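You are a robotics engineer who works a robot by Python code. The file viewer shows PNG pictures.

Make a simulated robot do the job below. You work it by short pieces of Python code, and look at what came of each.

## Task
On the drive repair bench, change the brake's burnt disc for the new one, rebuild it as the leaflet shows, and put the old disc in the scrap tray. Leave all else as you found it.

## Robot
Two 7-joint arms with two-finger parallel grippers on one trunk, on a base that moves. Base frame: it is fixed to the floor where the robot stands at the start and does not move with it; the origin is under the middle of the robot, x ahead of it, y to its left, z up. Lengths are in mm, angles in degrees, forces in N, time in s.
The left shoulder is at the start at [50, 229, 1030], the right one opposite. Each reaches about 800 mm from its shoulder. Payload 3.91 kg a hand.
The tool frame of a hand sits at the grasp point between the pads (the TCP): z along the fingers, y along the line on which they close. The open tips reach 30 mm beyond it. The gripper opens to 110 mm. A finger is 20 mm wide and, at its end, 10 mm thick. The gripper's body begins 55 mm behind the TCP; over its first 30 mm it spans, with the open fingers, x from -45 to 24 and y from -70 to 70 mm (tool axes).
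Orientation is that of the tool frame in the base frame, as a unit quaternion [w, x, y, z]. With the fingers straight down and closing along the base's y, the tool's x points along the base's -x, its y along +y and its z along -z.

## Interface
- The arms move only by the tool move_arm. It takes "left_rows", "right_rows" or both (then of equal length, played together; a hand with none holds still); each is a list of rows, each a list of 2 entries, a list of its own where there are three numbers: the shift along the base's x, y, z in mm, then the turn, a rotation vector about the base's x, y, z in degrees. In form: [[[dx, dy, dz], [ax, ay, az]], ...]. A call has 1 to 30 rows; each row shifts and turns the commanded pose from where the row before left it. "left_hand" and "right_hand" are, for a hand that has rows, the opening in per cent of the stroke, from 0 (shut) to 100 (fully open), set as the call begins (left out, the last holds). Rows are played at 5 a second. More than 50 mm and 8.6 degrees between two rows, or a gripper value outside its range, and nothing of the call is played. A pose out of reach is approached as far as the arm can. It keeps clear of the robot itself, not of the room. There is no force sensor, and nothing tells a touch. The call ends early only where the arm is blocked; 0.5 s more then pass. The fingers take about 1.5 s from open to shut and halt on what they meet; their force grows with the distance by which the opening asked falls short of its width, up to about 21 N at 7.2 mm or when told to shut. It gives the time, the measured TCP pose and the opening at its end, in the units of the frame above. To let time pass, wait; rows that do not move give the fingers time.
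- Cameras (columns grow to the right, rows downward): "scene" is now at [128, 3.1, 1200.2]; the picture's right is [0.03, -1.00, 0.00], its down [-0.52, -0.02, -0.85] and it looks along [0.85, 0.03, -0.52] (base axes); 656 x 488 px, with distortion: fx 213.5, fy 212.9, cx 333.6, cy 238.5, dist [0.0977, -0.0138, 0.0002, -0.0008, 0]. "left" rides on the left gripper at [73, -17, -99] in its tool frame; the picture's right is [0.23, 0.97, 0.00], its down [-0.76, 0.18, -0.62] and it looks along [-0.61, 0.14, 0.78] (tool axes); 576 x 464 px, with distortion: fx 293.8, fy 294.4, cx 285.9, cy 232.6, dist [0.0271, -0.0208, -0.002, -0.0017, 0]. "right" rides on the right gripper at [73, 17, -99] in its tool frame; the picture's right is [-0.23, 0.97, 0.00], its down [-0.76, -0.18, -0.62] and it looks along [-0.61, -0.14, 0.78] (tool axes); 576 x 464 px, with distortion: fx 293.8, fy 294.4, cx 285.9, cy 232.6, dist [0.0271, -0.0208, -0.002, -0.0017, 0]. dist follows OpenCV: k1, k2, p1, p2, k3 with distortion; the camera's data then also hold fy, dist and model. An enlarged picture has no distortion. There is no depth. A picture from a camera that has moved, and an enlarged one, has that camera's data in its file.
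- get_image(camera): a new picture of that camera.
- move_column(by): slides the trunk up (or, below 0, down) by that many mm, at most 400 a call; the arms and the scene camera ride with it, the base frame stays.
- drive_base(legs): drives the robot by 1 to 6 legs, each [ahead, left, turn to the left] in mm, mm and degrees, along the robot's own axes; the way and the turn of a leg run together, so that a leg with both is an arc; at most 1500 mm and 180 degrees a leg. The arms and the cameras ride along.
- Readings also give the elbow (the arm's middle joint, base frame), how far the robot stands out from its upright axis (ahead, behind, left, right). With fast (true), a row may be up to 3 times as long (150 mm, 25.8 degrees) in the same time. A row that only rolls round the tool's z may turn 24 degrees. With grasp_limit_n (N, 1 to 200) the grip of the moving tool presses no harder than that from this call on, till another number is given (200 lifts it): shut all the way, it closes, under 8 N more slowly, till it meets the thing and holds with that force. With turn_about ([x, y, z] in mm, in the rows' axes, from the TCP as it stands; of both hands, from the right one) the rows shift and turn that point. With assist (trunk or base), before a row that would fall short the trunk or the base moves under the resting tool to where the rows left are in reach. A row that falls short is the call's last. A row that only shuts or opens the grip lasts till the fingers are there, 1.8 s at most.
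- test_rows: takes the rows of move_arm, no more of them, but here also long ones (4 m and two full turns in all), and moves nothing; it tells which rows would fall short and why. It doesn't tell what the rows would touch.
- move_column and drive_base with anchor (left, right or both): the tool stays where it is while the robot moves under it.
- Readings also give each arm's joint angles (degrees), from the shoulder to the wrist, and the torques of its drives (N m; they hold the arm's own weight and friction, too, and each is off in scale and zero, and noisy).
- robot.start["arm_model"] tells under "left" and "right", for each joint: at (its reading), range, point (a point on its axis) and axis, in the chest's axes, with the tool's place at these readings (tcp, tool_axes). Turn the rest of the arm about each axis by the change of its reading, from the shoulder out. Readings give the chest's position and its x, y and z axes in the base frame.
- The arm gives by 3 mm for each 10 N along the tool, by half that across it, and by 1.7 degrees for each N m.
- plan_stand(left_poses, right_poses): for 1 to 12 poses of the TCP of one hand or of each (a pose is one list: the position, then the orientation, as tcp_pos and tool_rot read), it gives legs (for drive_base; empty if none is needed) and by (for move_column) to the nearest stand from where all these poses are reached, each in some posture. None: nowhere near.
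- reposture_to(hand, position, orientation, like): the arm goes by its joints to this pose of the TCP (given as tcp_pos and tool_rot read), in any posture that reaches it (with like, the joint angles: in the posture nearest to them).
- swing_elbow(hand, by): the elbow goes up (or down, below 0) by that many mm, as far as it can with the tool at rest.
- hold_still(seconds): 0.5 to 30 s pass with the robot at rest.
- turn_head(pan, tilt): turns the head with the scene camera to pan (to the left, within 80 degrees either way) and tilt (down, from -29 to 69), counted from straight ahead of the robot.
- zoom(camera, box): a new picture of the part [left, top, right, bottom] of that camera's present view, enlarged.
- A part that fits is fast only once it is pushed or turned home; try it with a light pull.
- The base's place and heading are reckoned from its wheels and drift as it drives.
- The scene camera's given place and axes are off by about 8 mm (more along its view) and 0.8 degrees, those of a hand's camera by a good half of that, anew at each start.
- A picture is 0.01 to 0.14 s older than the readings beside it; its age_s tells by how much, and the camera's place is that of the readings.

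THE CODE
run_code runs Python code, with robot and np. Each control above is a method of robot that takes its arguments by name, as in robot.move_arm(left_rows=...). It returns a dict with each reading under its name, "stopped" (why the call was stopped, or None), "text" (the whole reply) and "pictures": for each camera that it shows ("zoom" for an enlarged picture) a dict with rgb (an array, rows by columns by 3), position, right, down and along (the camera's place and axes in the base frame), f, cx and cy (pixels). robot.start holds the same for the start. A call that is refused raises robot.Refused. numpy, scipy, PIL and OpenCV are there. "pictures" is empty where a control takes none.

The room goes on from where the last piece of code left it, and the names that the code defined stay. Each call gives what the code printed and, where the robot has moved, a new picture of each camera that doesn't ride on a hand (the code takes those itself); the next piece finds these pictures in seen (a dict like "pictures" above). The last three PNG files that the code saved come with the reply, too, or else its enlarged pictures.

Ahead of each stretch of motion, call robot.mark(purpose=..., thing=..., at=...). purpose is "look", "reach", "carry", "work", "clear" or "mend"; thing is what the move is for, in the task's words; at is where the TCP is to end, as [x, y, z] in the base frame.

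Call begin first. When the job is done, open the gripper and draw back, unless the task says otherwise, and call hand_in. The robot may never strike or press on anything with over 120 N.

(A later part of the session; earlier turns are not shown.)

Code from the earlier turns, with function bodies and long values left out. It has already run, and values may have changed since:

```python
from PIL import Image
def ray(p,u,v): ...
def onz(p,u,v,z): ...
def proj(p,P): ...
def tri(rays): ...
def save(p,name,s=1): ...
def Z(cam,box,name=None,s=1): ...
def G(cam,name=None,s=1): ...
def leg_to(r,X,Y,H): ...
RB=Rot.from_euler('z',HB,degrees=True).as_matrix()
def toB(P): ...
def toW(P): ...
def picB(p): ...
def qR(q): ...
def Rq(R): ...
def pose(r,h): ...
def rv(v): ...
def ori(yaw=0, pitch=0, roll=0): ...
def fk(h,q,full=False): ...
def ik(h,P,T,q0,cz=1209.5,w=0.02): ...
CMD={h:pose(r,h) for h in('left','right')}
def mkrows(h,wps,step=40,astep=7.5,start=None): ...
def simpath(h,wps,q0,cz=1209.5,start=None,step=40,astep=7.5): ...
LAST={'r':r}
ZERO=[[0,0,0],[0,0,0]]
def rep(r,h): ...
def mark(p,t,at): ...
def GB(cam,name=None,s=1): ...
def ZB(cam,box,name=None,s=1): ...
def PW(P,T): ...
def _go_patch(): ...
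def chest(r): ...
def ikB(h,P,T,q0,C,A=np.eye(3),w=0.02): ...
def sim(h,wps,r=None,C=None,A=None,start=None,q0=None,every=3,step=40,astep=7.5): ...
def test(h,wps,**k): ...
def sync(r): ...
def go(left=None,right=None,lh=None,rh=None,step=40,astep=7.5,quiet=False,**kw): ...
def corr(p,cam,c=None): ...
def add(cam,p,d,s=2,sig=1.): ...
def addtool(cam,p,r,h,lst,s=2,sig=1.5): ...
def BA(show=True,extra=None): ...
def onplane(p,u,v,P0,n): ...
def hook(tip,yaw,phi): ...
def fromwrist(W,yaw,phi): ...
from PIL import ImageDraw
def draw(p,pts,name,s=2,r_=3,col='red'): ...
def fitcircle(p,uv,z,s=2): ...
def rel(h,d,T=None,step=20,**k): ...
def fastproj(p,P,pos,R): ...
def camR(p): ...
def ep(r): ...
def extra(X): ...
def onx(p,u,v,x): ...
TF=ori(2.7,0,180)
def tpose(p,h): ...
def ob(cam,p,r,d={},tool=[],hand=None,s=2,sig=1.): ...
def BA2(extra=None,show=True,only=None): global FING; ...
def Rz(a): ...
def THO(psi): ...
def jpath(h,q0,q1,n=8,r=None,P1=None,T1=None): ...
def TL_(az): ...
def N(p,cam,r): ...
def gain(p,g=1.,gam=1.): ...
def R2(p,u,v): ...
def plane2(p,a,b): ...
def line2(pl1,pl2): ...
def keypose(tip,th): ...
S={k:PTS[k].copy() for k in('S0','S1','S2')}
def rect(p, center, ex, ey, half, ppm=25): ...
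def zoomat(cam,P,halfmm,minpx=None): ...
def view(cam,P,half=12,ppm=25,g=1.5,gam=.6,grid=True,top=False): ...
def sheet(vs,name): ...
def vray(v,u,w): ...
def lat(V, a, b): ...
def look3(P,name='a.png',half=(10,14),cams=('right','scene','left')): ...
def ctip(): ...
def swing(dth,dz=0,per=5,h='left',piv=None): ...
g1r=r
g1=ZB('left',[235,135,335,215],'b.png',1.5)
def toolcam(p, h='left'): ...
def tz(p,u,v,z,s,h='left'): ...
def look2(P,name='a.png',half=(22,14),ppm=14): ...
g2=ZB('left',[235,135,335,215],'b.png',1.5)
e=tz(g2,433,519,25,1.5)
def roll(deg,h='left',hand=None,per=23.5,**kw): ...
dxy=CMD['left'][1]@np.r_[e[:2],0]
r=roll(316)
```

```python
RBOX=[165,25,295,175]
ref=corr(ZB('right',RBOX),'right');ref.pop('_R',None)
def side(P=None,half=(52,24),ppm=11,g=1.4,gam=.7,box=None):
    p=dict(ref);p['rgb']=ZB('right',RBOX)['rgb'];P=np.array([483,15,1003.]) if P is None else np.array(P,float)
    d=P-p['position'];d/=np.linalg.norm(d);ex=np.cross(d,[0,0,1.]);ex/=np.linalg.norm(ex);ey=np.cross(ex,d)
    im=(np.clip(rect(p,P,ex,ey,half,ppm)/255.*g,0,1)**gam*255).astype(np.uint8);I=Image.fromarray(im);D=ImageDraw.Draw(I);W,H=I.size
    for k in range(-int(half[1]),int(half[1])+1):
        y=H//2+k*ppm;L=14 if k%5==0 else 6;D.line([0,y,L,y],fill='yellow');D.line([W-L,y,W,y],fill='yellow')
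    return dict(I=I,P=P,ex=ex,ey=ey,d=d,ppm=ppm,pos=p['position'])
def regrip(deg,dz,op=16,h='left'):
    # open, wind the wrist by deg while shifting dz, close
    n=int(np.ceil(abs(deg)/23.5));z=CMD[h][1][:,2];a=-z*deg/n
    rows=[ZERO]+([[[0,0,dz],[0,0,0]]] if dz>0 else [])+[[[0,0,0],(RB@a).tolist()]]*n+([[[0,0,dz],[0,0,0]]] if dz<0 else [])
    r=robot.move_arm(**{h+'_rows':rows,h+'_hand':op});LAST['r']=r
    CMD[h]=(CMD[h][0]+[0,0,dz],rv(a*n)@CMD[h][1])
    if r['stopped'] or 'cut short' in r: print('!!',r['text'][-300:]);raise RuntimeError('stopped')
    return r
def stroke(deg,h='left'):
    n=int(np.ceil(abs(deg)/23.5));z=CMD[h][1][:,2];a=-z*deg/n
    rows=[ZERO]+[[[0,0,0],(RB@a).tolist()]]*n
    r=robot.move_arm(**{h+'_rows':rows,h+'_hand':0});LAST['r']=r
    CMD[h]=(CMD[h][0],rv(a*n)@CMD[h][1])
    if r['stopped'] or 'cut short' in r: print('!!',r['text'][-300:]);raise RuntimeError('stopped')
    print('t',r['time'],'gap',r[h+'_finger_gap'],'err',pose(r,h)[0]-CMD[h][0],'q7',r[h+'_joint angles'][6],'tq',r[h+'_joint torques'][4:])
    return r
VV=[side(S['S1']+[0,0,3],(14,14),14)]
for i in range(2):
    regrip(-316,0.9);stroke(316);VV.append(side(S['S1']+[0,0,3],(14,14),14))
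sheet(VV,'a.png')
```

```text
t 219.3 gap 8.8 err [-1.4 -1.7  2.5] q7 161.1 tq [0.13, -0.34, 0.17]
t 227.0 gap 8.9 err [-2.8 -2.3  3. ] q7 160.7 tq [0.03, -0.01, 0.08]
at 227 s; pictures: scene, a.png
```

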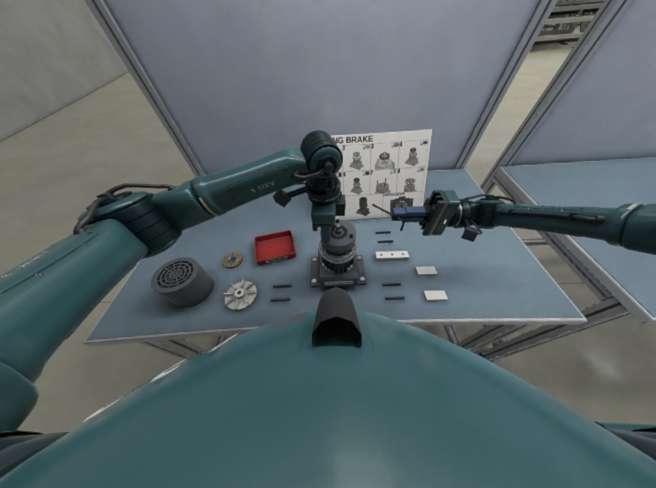

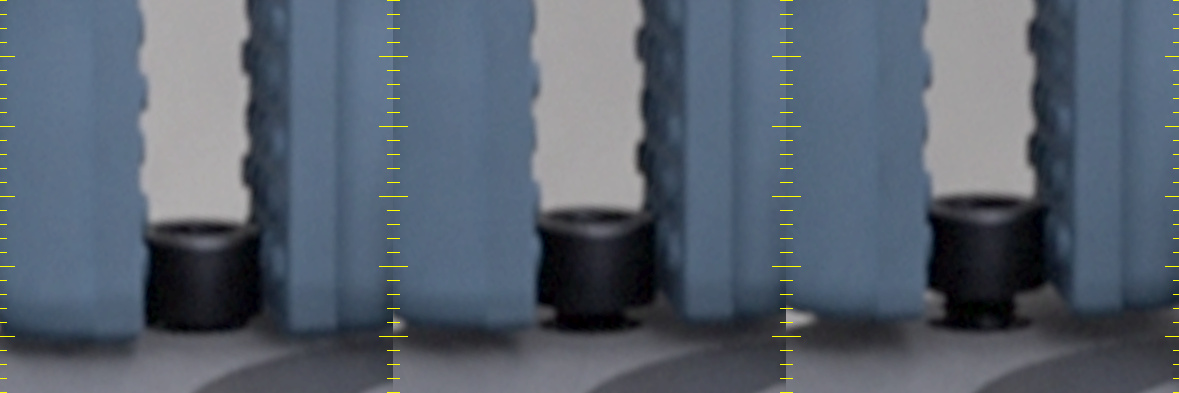

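```python
print(CMD)
side(S['S1']+[0,0,3],(14,14),14)
```

```text
{'left': (array([ 463.9,   47.8, 1025.8]), array([[ 0.,  1.,  0.],
       [ 1., -0.,  0.],
       [ 0.,  0., -1.]])), 'right': (array([ 500., -150., 1040.]), array([[-1.,  0.,  0.],
       [ 0.,  0.,  1.],
       [ 0.,  1.,  0.]]))}
at 227 s; pictures: 436_zoom.png
```

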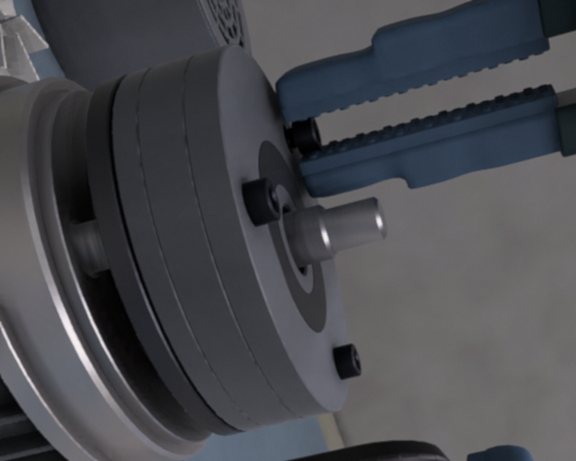

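```python
VS=[side(S['S1']+[0,0,3],(14,14),14)]
mark('work','screw S1 of the magnet body',CMD['left'][0]+[0,0,1.8])
for k in range(2):
    regrip(-316,0.9); stroke(316); VS.append(side(S['S1']+[0,0,3],(14,14),14))
sheet(VS,'a.png')
```

```text
t 234.5 gap 8.6 err [-2.9 -2.5  2.6] q7 161.0 tq [0.18, -0.22, 0.14]
t 242.3 gap 8.7 err [-1.1 -1.7  3.3] q7 161.2 tq [0.22, -0.73, 0.11]
at 242 s; pictures: scene, a.png
```

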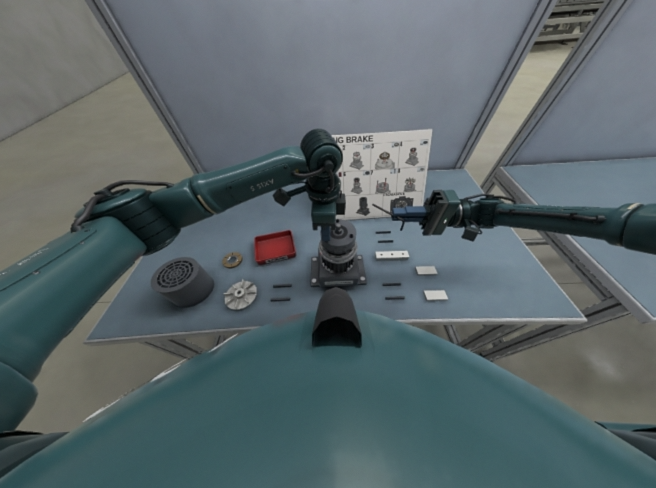

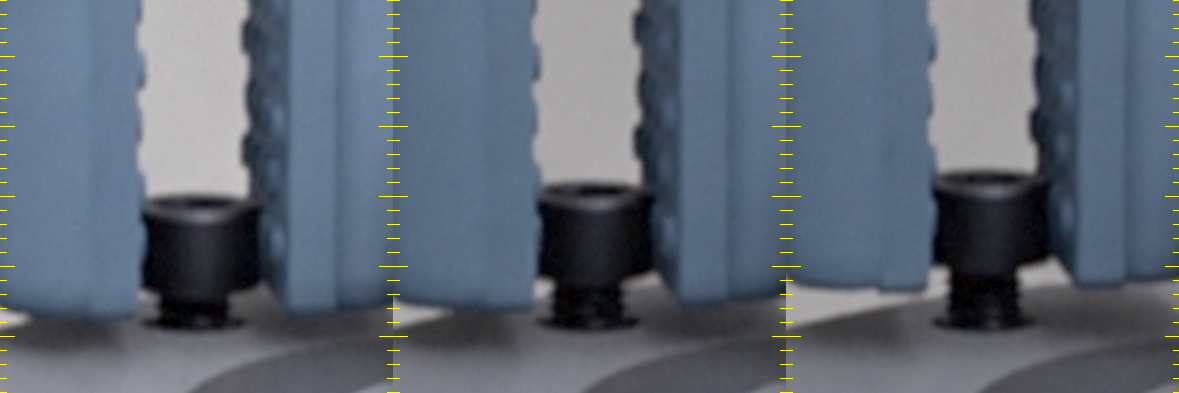

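```python
VS=[VS[-1]]
for k in range(2):
    regrip(-316,0.9); VS.append(side(S['S1']+[0,0,3],(14,14),14)); stroke(316); VS.append(side(S['S1']+[0,0,3],(14,14),14))
sheet(VS[1:],'a.png')
```

```text
t 250.1 gap 9.0 err [-1.6 -1.4  2. ] q7 161.4 tq [0.09, -0.01, 0.05]
t 257.7 gap 9.0 err [-1.1 -2.6  2.3] q7 161.2 tq [0.07, 0.03, 0.11]
at 258 s; pictures: scene, a.png
```

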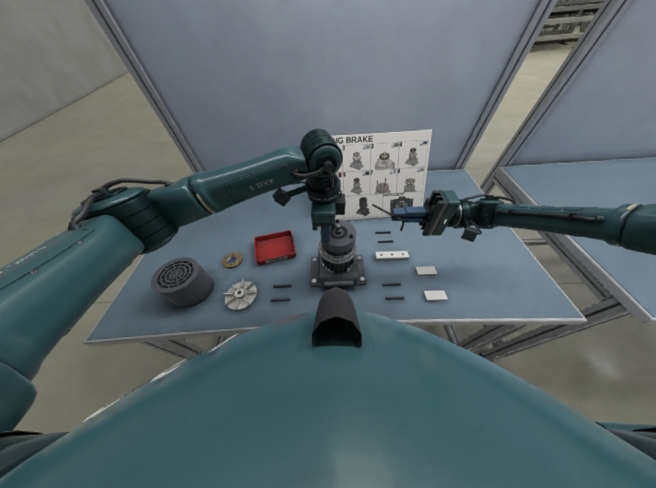

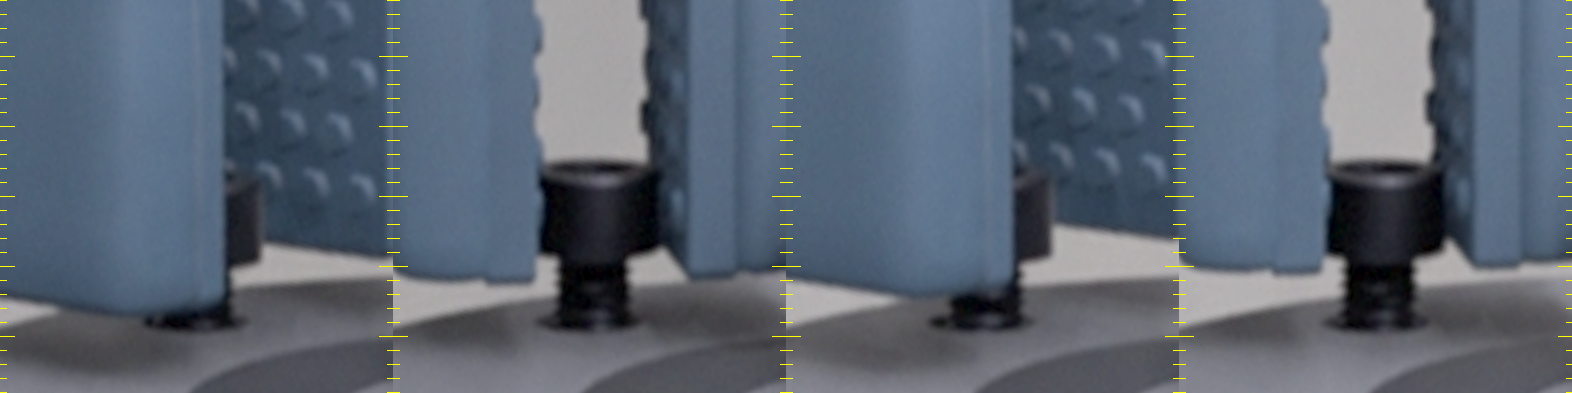

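```python
r=rel('left',[0,0,3]);print(r['left_joint torques'])
VS=[VS[-1],side(S['S1']+[0,0,3],(14,14),14),side(S['S2']+[0,0,3],(14,14),14)];sheet(VS,'a.png')
GB('left','b.png',1.5)
```

```text
left P [ 463.1   47.  1034.5] err [-0.8 -0.8  2.1] rot [-0.1 -0.2 -0. ] gap 9.0 q [  71.   16.  -74.   92. -108.  100.  161.]
[16.52, -0.71, 5.44, 2.1, 0.22, 0.01, 0.09]
at 258 s; pictures: scene, a.png, b.png
```

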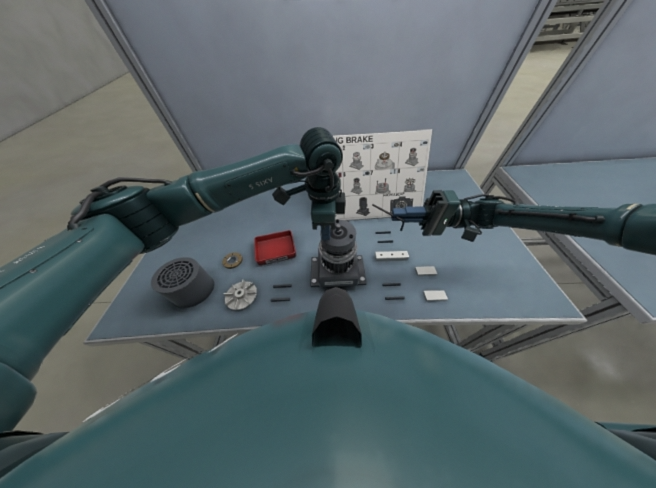

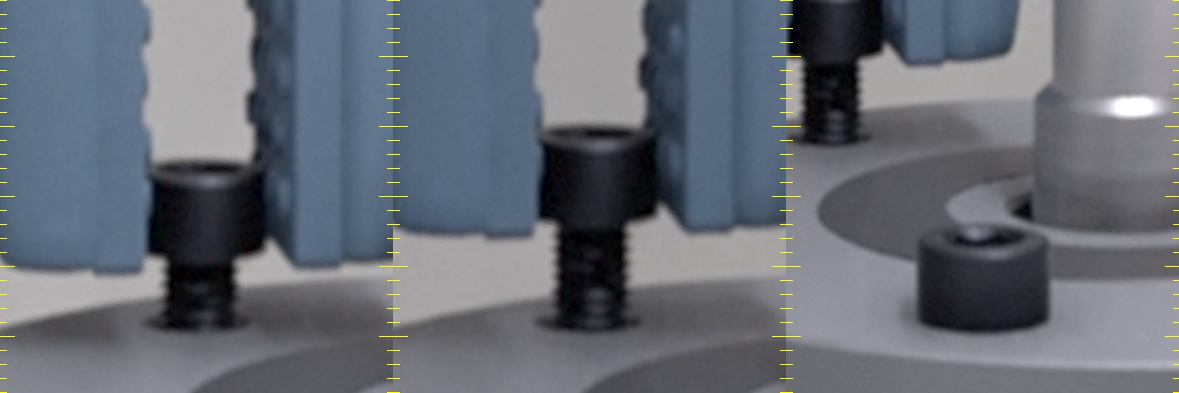

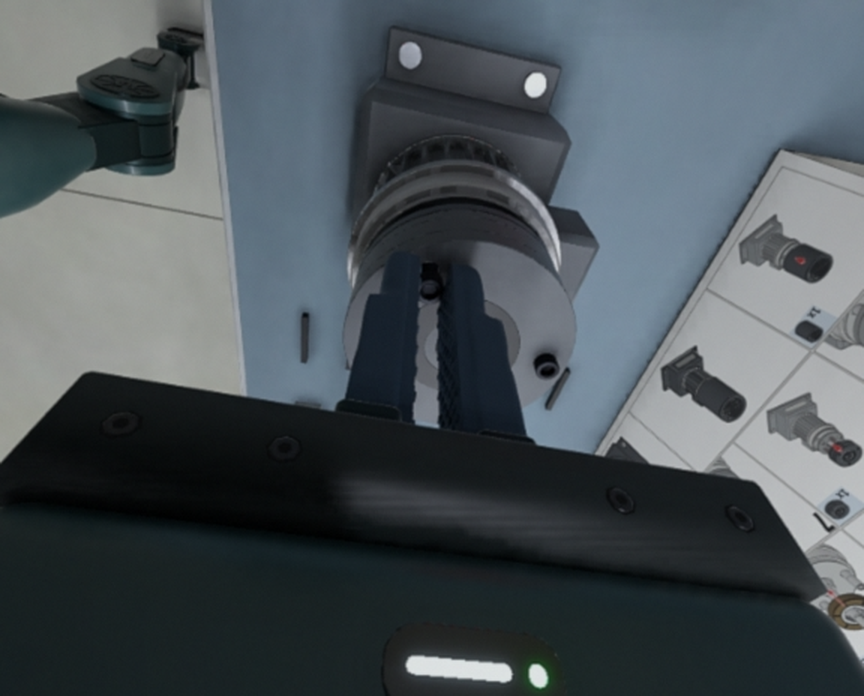

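```python
mark('clear','screw S1',CMD['left'][0]+[0,0,-2.5])
rel('left',[0,0,-2.5],quiet=True)
def to_screw(Ph,az0,az1=-226,ztop=1058,op=17):
    P0=CMD['left'][0];Ph=np.array(Ph,float)
    n=int(np.ceil(abs(az1-az0)/23.5))
    # open, rise, then shift with roll in small steps is limited to 8.6 deg/row -> pure roll rows are faster
    rows=[ZERO,[(RB@np.array([0,0,ztop-P0[2]])).tolist(),[0,0,0]]]
    d=np.r_[Ph[:2]-P0[:2],0]
    m=2
    rows+=[[(RB@d/m).tolist(),[0,0,8*np.sign(az1-az0)]]]*m
    rem=(az1-az0)-m*8*np.sign(az1-az0);n=int(np.ceil(abs(rem)/23.5))
    rows+=[[[0,0,0],[0,0,rem/n]]]*n
    rows+=[[[0,0,(Ph[2]-ztop)/2],[0,0,0]]]*2
    r=robot.move_arm(left_rows=rows,left_hand=op);LAST['r']=r
    CMD['left']=(Ph,TL_(az1));rep(r,'left');print(r['stopped'])
    return r
mark('reach','screw S2 of the magnet body',[466.3,-16.1,1023])
r=to_screw([466.3,-16.1,1031],90)
V=look2(S['S2'])
z=ZB('left',[235,135,335,215],'b.png',1.5)
```

```text
left P [ 465.3  -18.5 1032.3] err [-1.  -2.4  1.3] rot [-0.3 -0.1  0. ] gap 18.8 q [  84.    6.  -90.   81.  -96.   88. -151.]
None
at 263 s; pictures: scene, a.png, b.png
```

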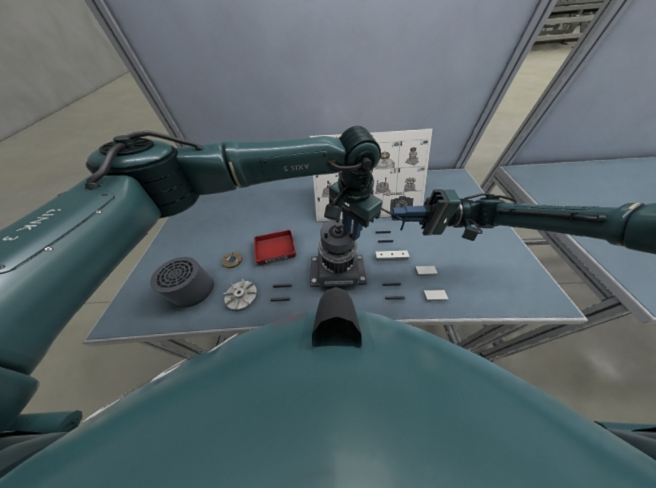

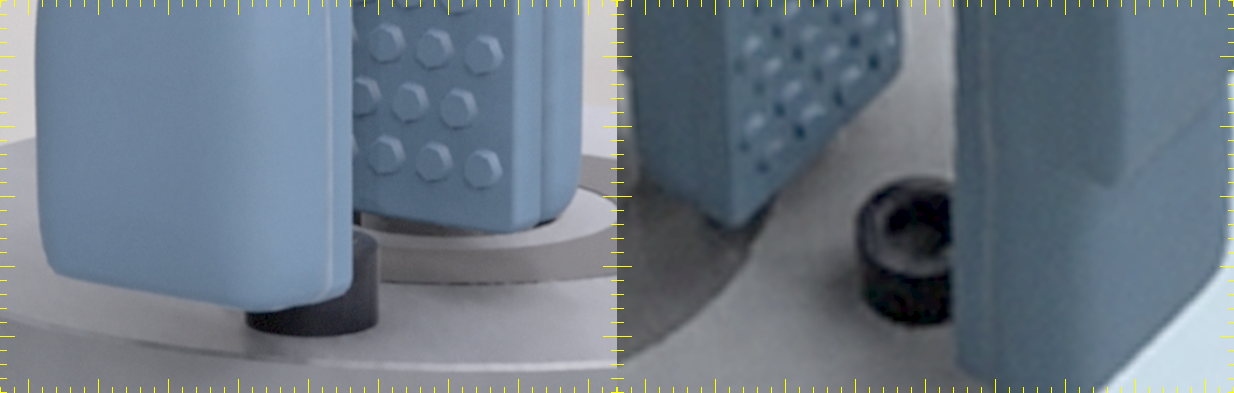

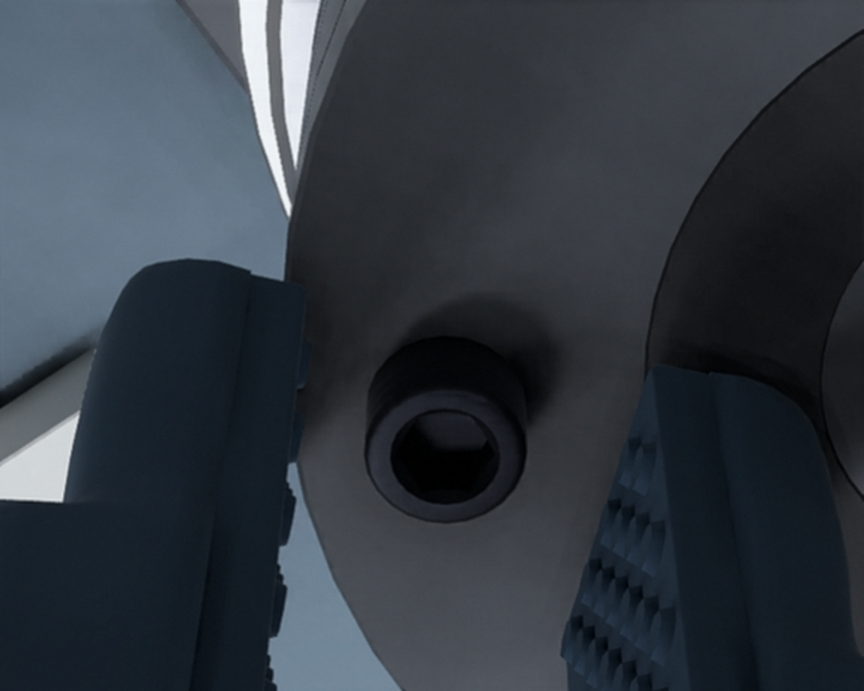

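```python
for zz in (29,30,31,32): print(zz,tz(z,445,455,zz,1.5), tz(z,366,452,zz,1.5), tz(z,525,458,zz,1.5))
print(tz(z,306,286,30,1.5),tz(z,652,366,30,1.5))
```

```text
29 [ 1.4 -0.2 29. ] [ 0.5 -4.8 29. ] [ 2.4  4.4 29. ]
30 [ 0.9 -0.1 30. ] [-0.  -4.7 30. ] [ 1.8  4.6 30. ]
31 [ 0.3  0.  31. ] [-0.6 -4.6 31. ] [ 1.3  4.7 31. ]
32 [-0.2  0.2 32. ] [-1.2 -4.5 32. ] [ 0.7  4.9 32. ]
[  9.7 -10.3  30. ] [ 9.5 10.2 30. ]
at 263 s; pictures: none, as the robot has not moved
```

```python
print([j['range'] for j in robot.start['arm_model']['left']['joints']] if 'joints' in robot.start['arm_model']['left'] else robot.start['arm_model']['left'].keys())
T=CMD['left'][1]
rel('left',T@np.array([0.6,0,0])+[0,0,-5.4],quiet=True)
mark('work','screw S2 of the magnet body',CMD['left'][0]+[0,0,4.5])
stroke(314);VS=[side(S['S2']+[0,0,3],(14,14),14)]
regrip(-314,0.9); stroke(314);VS.append(side(S['S2']+[0,0,3],(14,14),14))
sheet(VS,'a.png');side()['I'].save('b.png')
```

```text
dict_keys(['at', 'range', 'point', 'axis', 'slides', 'tcp', 'tool_axes'])
t 267.4 gap 8.6 err [-0.2 -1.5  3.5] q7 159.1 tq [0.62, -0.4, 0.07]
t 274.9 gap 8.4 err [-0.6 -2.7  4. ] q7 159.1 tq [0.18, 0.05, 0.01]
at 275 s; pictures: scene, a.png, b.png
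```

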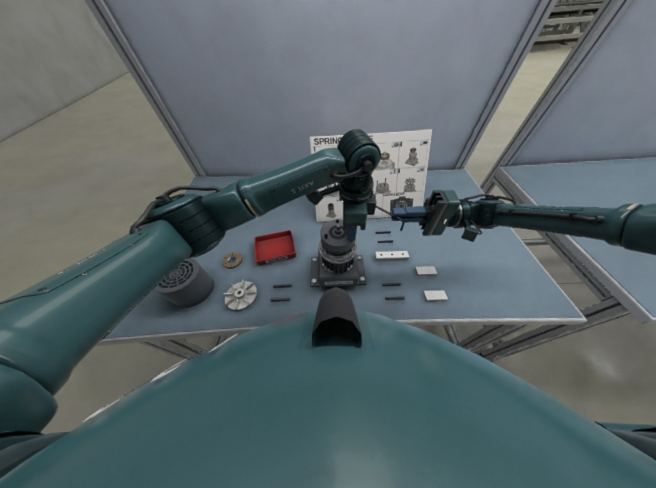

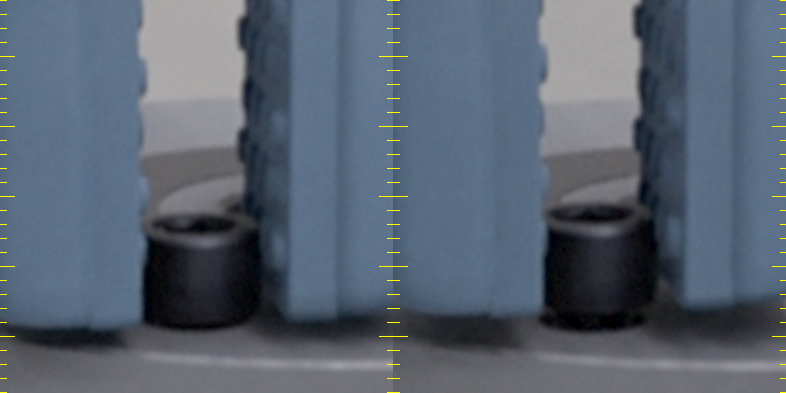

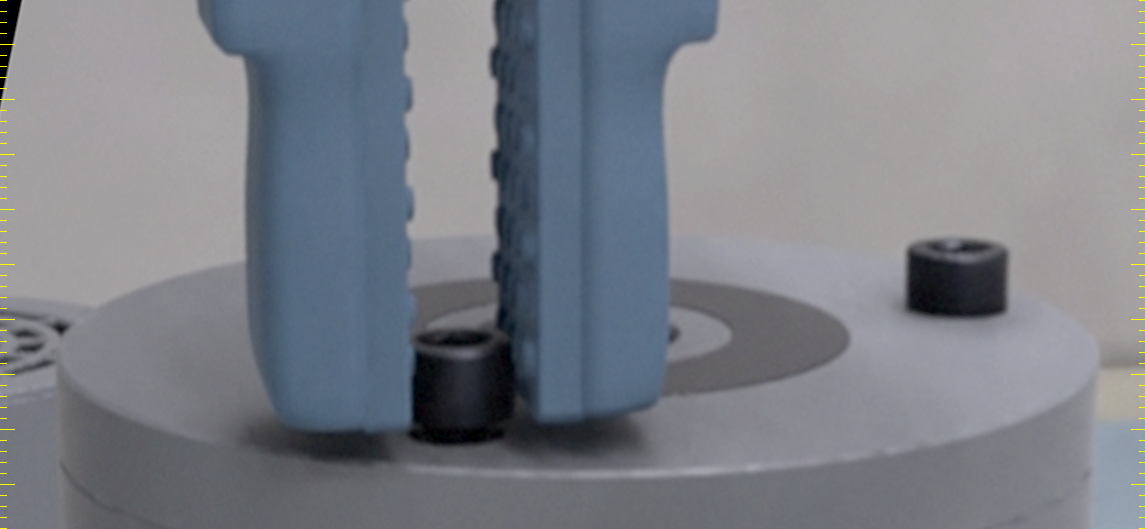

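```python
VS=[VS[-1]]
for k in range(4):
    regrip(-314,0.85); stroke(314);VS.append(side(S['S2']+[0,0,3],(10,14),14))
sheet(VS,'a.png');side()['I'].save('b.png')
```

```text
t 282.4 gap 8.8 err [-0.7 -2.3  3.2] q7 159.3 tq [0.5, 0.34, 0.07]
t 290.2 gap 9.0 err [-0.6 -3.   4.5] q7 159.1 tq [0.05, -0.12, 0.1]
t 297.8 gap 9.1 err [-1.2 -2.4  4.4] q7 159.7 tq [0.13, -0.4, 0.12]
t 305.8 gap 8.6 err [-2.  -3.8  2.6] q7 159.7 tq [0.17, -0.11, 0.07]
at 306 s; pictures: scene, a.png, b.png
```

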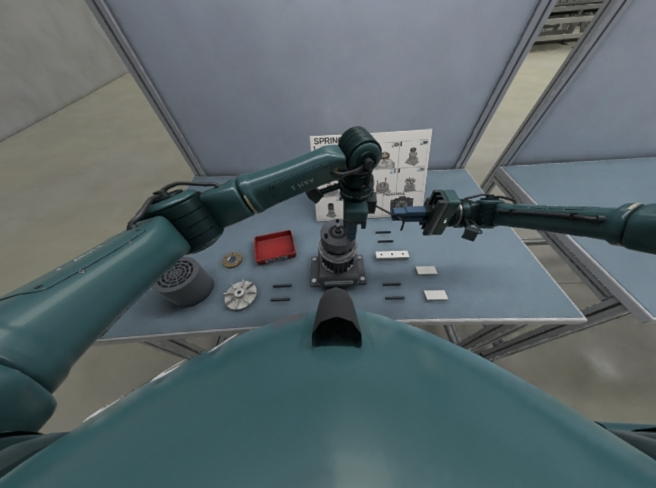

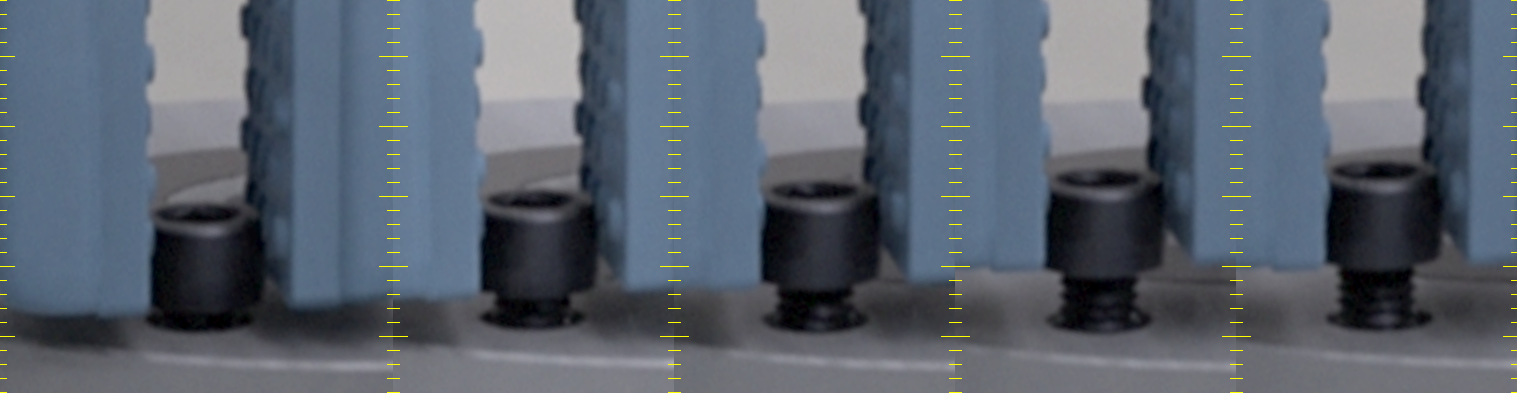

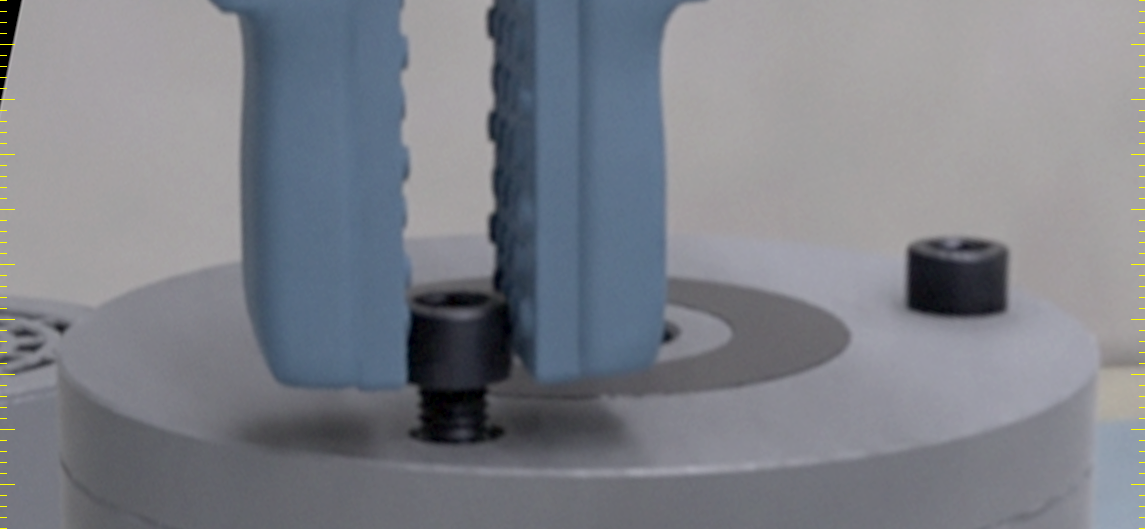

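```python
r=rel('left',[0,0,3]);print(r['left_joint torques'])
VS=[VS[-1],side(S['S2']+[0,0,3],(10,14),14)];sheet(VS,'a.png')
```

```text
left P [ 465.3  -18.4 1034.2] err [-0.6 -2.7  1.3] rot [-0.1  0.1  0. ] gap 8.6 q [  70.    4.  -72.   81. -113.  103.  160.]
[16.65, -1.04, 4.78, 2.37, 0.13, 0.03, 0.07]
at 306 s; pictures: scene, a.png
```

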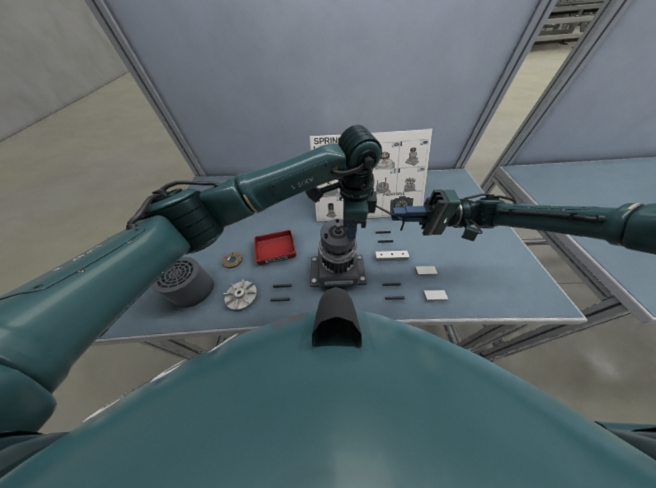

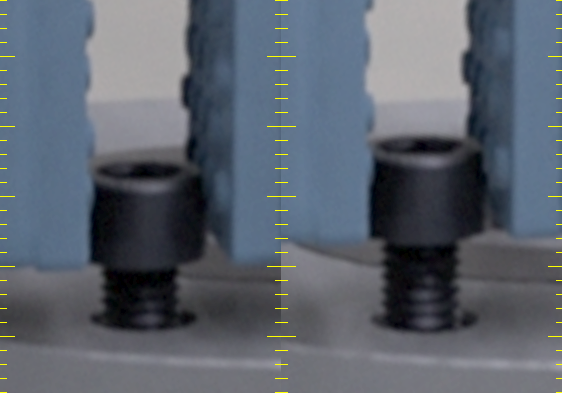

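```python
t=test('left',[([466,-16,1058],None),([520.1,17.8,1058],None),([520.1,17.8,1025],None)]);print(t if isinstance(t,str) else '')
```

```text
every row is in reach
at 306 s; pictures: scene
```

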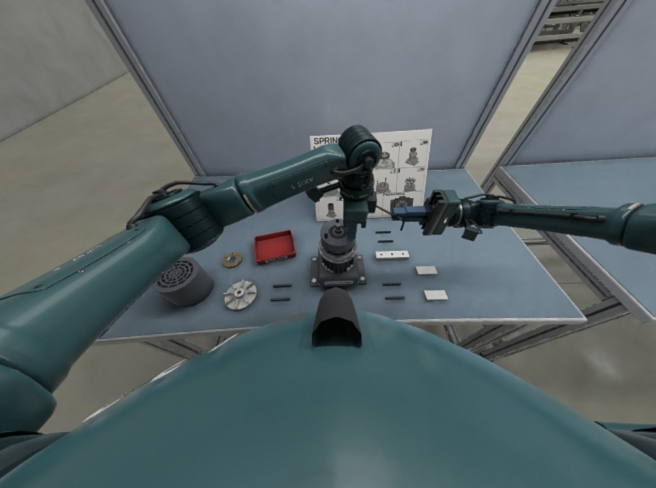

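```python
mark('clear','screw S2',CMD['left'][0]+[0,0,-2.5])
rel('left',[0,0,-2.5],quiet=True)
mark('reach','screw S0 of the magnet body',[520.1,17.8,1025])
r=to_screw([520.1,17.8,1031.5],88)
V=look2(S['S0'])
z=ZB('left',[235,135,335,215],'b.png',1.5)
```

```text
left P [ 519.7   15.9 1033.2] err [-0.4 -1.9  1.7] rot [-0.4  0.   0. ] gap 18.3 q [  83.    8.  -88.   72.  -97.   89. -162.]
None
at 311 s; pictures: scene, a.png, b.png
```

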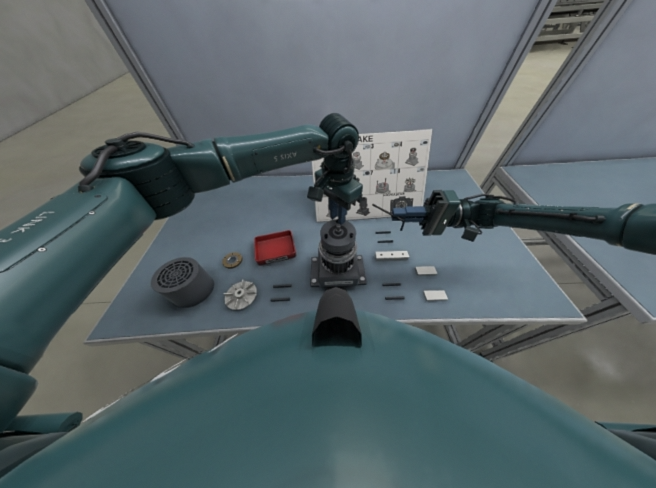

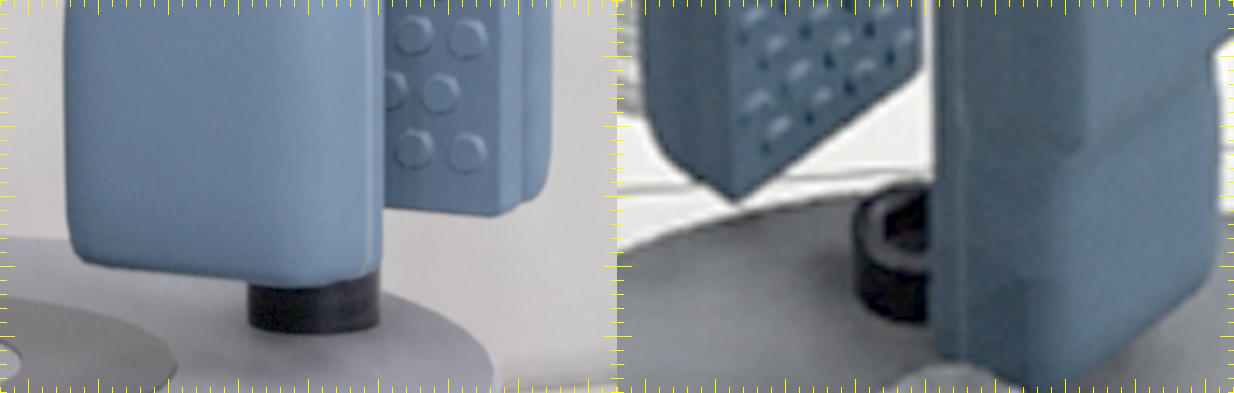

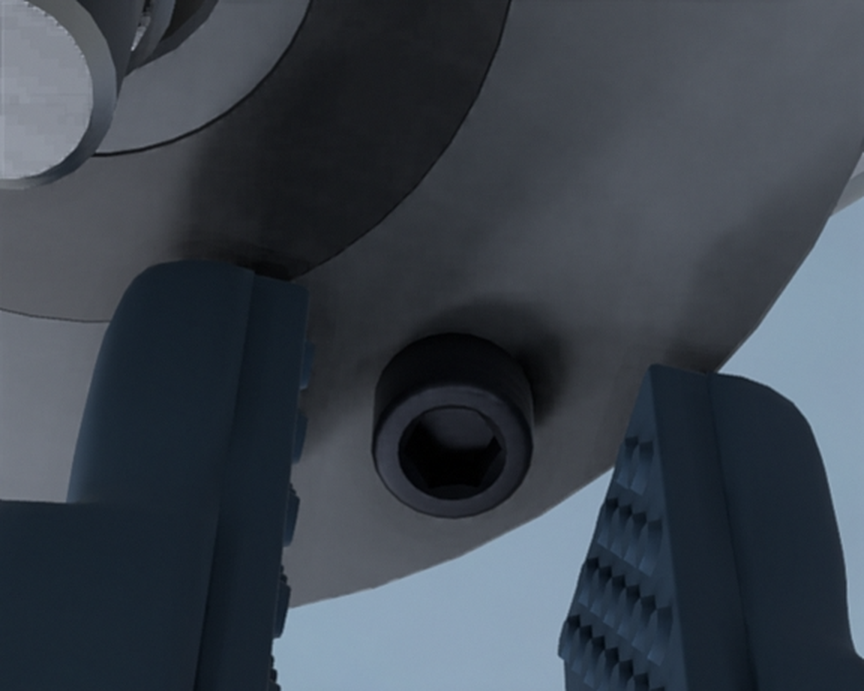

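```python
print(robot.start['arm_model']['left']['range'])
e=tz(z,453,451,30.5,1.5);print(e)
T=CMD['left'][1]
rel('left',T@np.array([e[0],e[1],0])+[0,0,-5.5],quiet=True)
mark('work','screw S0 of the magnet body',CMD['left'][0]+[0,0,4.5])
stroke(322);VS=[side(S['S0']+[0,0,3],(10,14),14)]
for k in range(2):
    regrip(-322,0.85); stroke(322);VS.append(side(S['S0']+[0,0,3],(10,14),14))
sheet(VS,'a.png');side()['I'].save('b.png')
```

```text
[[-66.0, 170.0], [-23.0, 147.0], [-147.0, 147.0], [2.0, 144.0], [-164.0, 164.0], [-115.0, 115.0], [-172.0, 172.0]]
[ 1.   0.4 30.5]
t 315.9 gap 9.0 err [ 0.1 -1.3  1.8] q7 155.3 tq [0.33, 0.4, 0.1]
t 323.4 gap 8.5 err [-0.1 -2.4  2.2] q7 155.4 tq [0.15, -0.44, 0.19]
t 331.2 gap 8.9 err [-1.  -2.6  2.6] q7 155.6 tq [0.51, 0.46, 0.11]
at 331 s; pictures: scene, a.png, b.png
```

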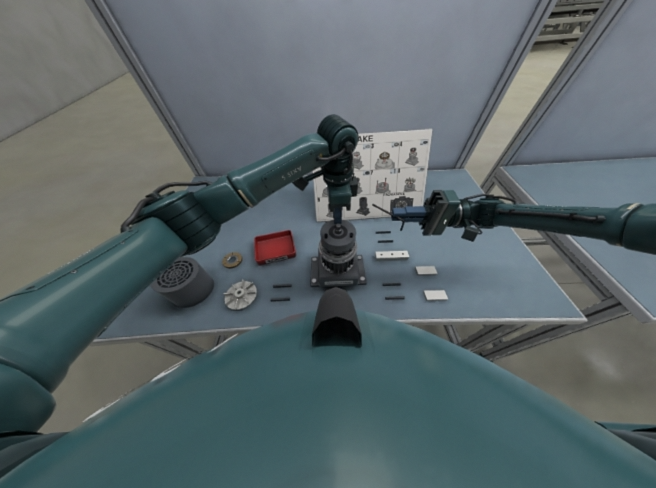

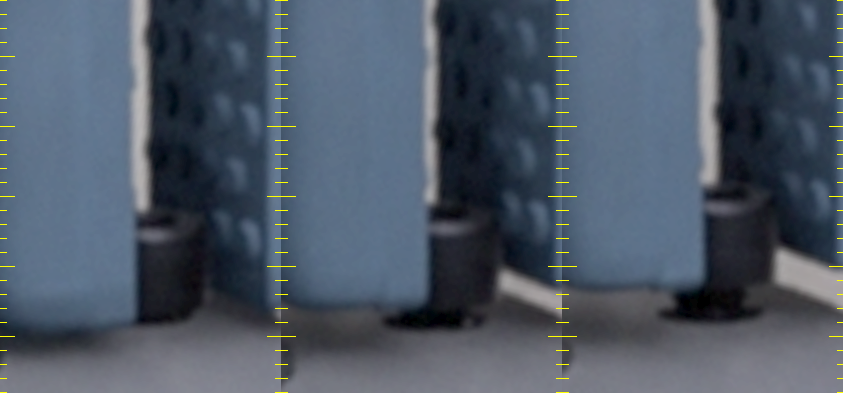

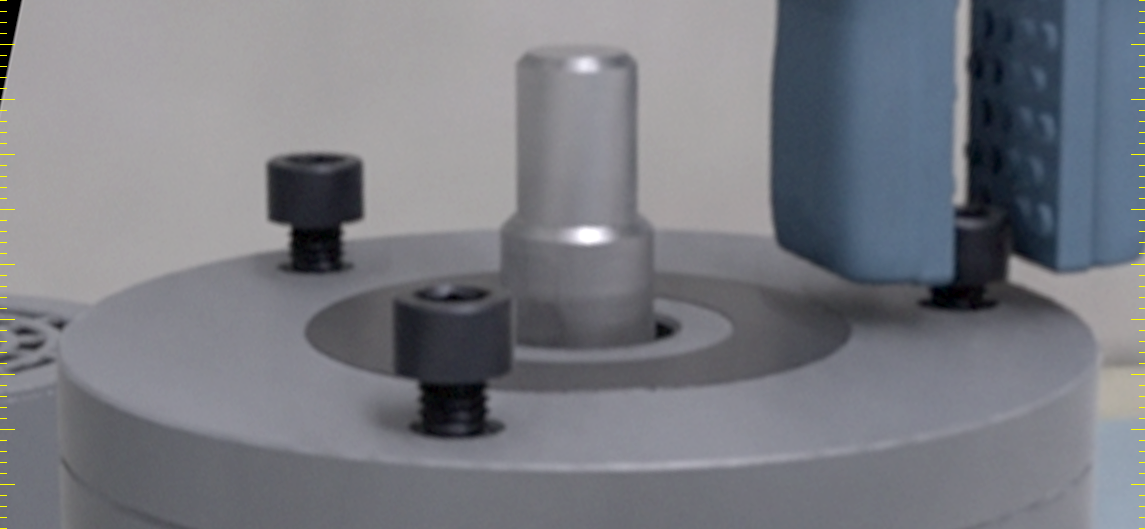

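```python
VS=[VS[-1]]
for k in range(3):
    regrip(-322,0.85); stroke(322);VS.append(side(S['S0']+[0,0,3],(10,14),14))
r=rel('left',[0,0,3]);print(r['left_joint torques']);VS.append(side(S['S0']+[0,0,3],(10,14),14))
sheet(VS,'a.png');side()['I'].save('b.png')
```

```text
t 338.8 gap 8.6 err [ 0.2 -1.9  3.4] q7 155.8 tq [0.18, 0.15, 0.12]
t 346.4 gap 8.8 err [-0.8 -3.   4.4] q7 156.5 tq [0.4, 0.24, 0.13]
t 353.9 gap 8.7 err [-0.9 -2.7  3.8] q7 156.0 tq [0.23, 0.12, 0.13]
left P [ 519.    17.6 1034.8] err [-0.6 -1.2  1.6] rot [-0.2  0.  -0. ] gap 8.7 q [  70.    6.  -68.   72. -115.  102.  156.]
[17.12, -0.18, 4.52, 2.68, 0.5, 0.42, 0.01]
at 354 s; pictures: scene, a.png, b.png
```

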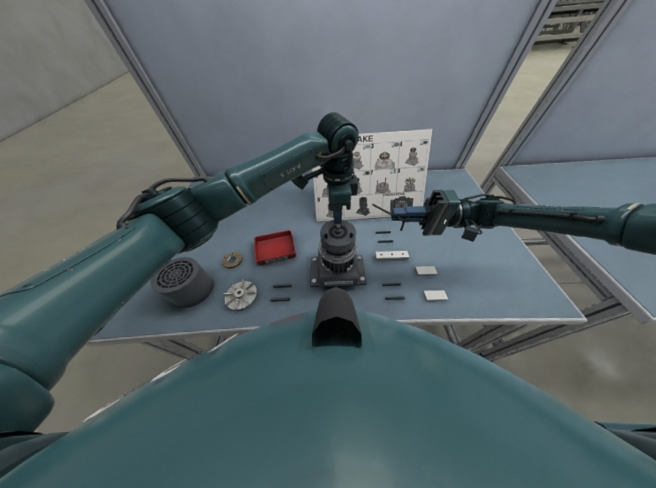

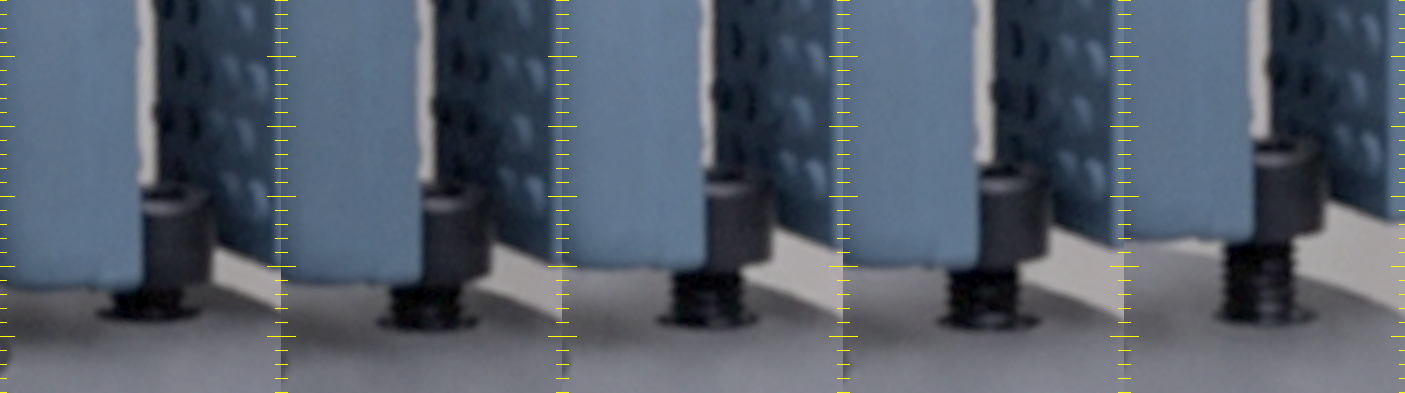

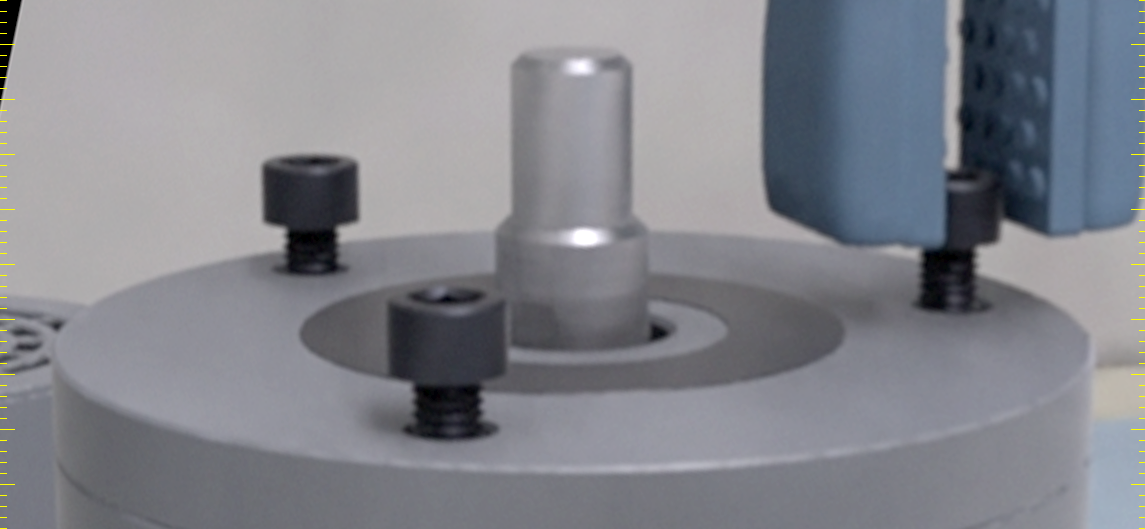

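```python
p=ZB('scene',[130,200,400,340],'a.png',2)
pc=corr(p,'scene')
for P in [(545,470,836),(560,450,836),(610,350,836),(406,185,841)]:
    print(P);test('left',[([520,18,1060],None),([484,16,1060],TL_(87)),([484,16,1085],TF),([P[0],P[1],1000],TF),(P,TF)])
```

```text
(545, 470, 836)
every row is in reach
(560, 450, 836)
every row is in reach
(610, 350, 836)
every row is in reach
(406, 185, 841)
every row is in reach
at 354 s; pictures: scene, a.png
```

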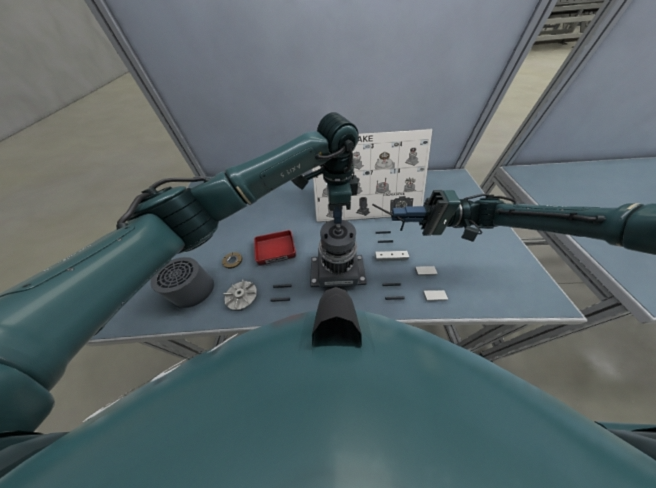

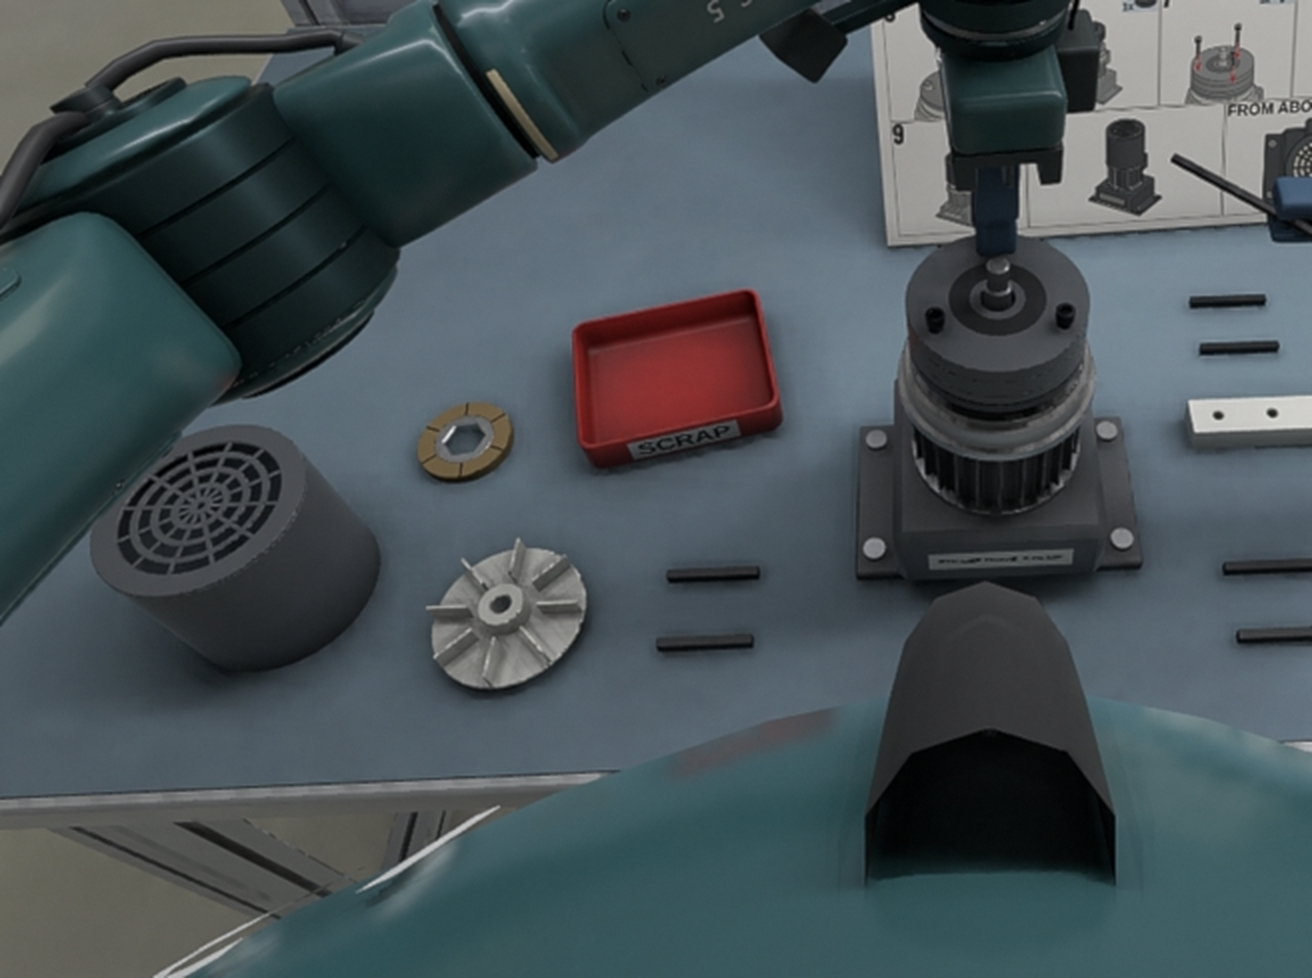

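```python
mark('clear','screw S0',CMD['left'][0]+[0,0,-2.5])
rel('left',[0,0,-2.5],quiet=True)
mark('reach','magnet body',[483.5,16,1001])
P0=CMD['left'][0]
r=robot.move_arm(left_rows=[ZERO,[[0,0,1058-P0[2]],[0,0,0]]],left_hand=17);CMD['left']=(np.r_[P0[:2],1058],CMD['left'][1])
go(left=[([483.5,16,1058],TF),([483.5,16,1032],TF,13)],lh=100,astep=8.4)
g=GB('left','b.png',1.5)
V=[view('right',[483,15,995],(65,40),ppm=6),view('scene',[483,15,995],(65,40),ppm=6)];sheet(V,'a.png')
```

```text
left P [ 483.4   12.1 1033.7] err [-0.1 -3.9  1.7] rot [ 0.   0.2 -0. ] gap 109.7 q [  76.   10.  -79.   82. -105.   96.   72.]
at 359 s; pictures: scene, b.png, a.png
```

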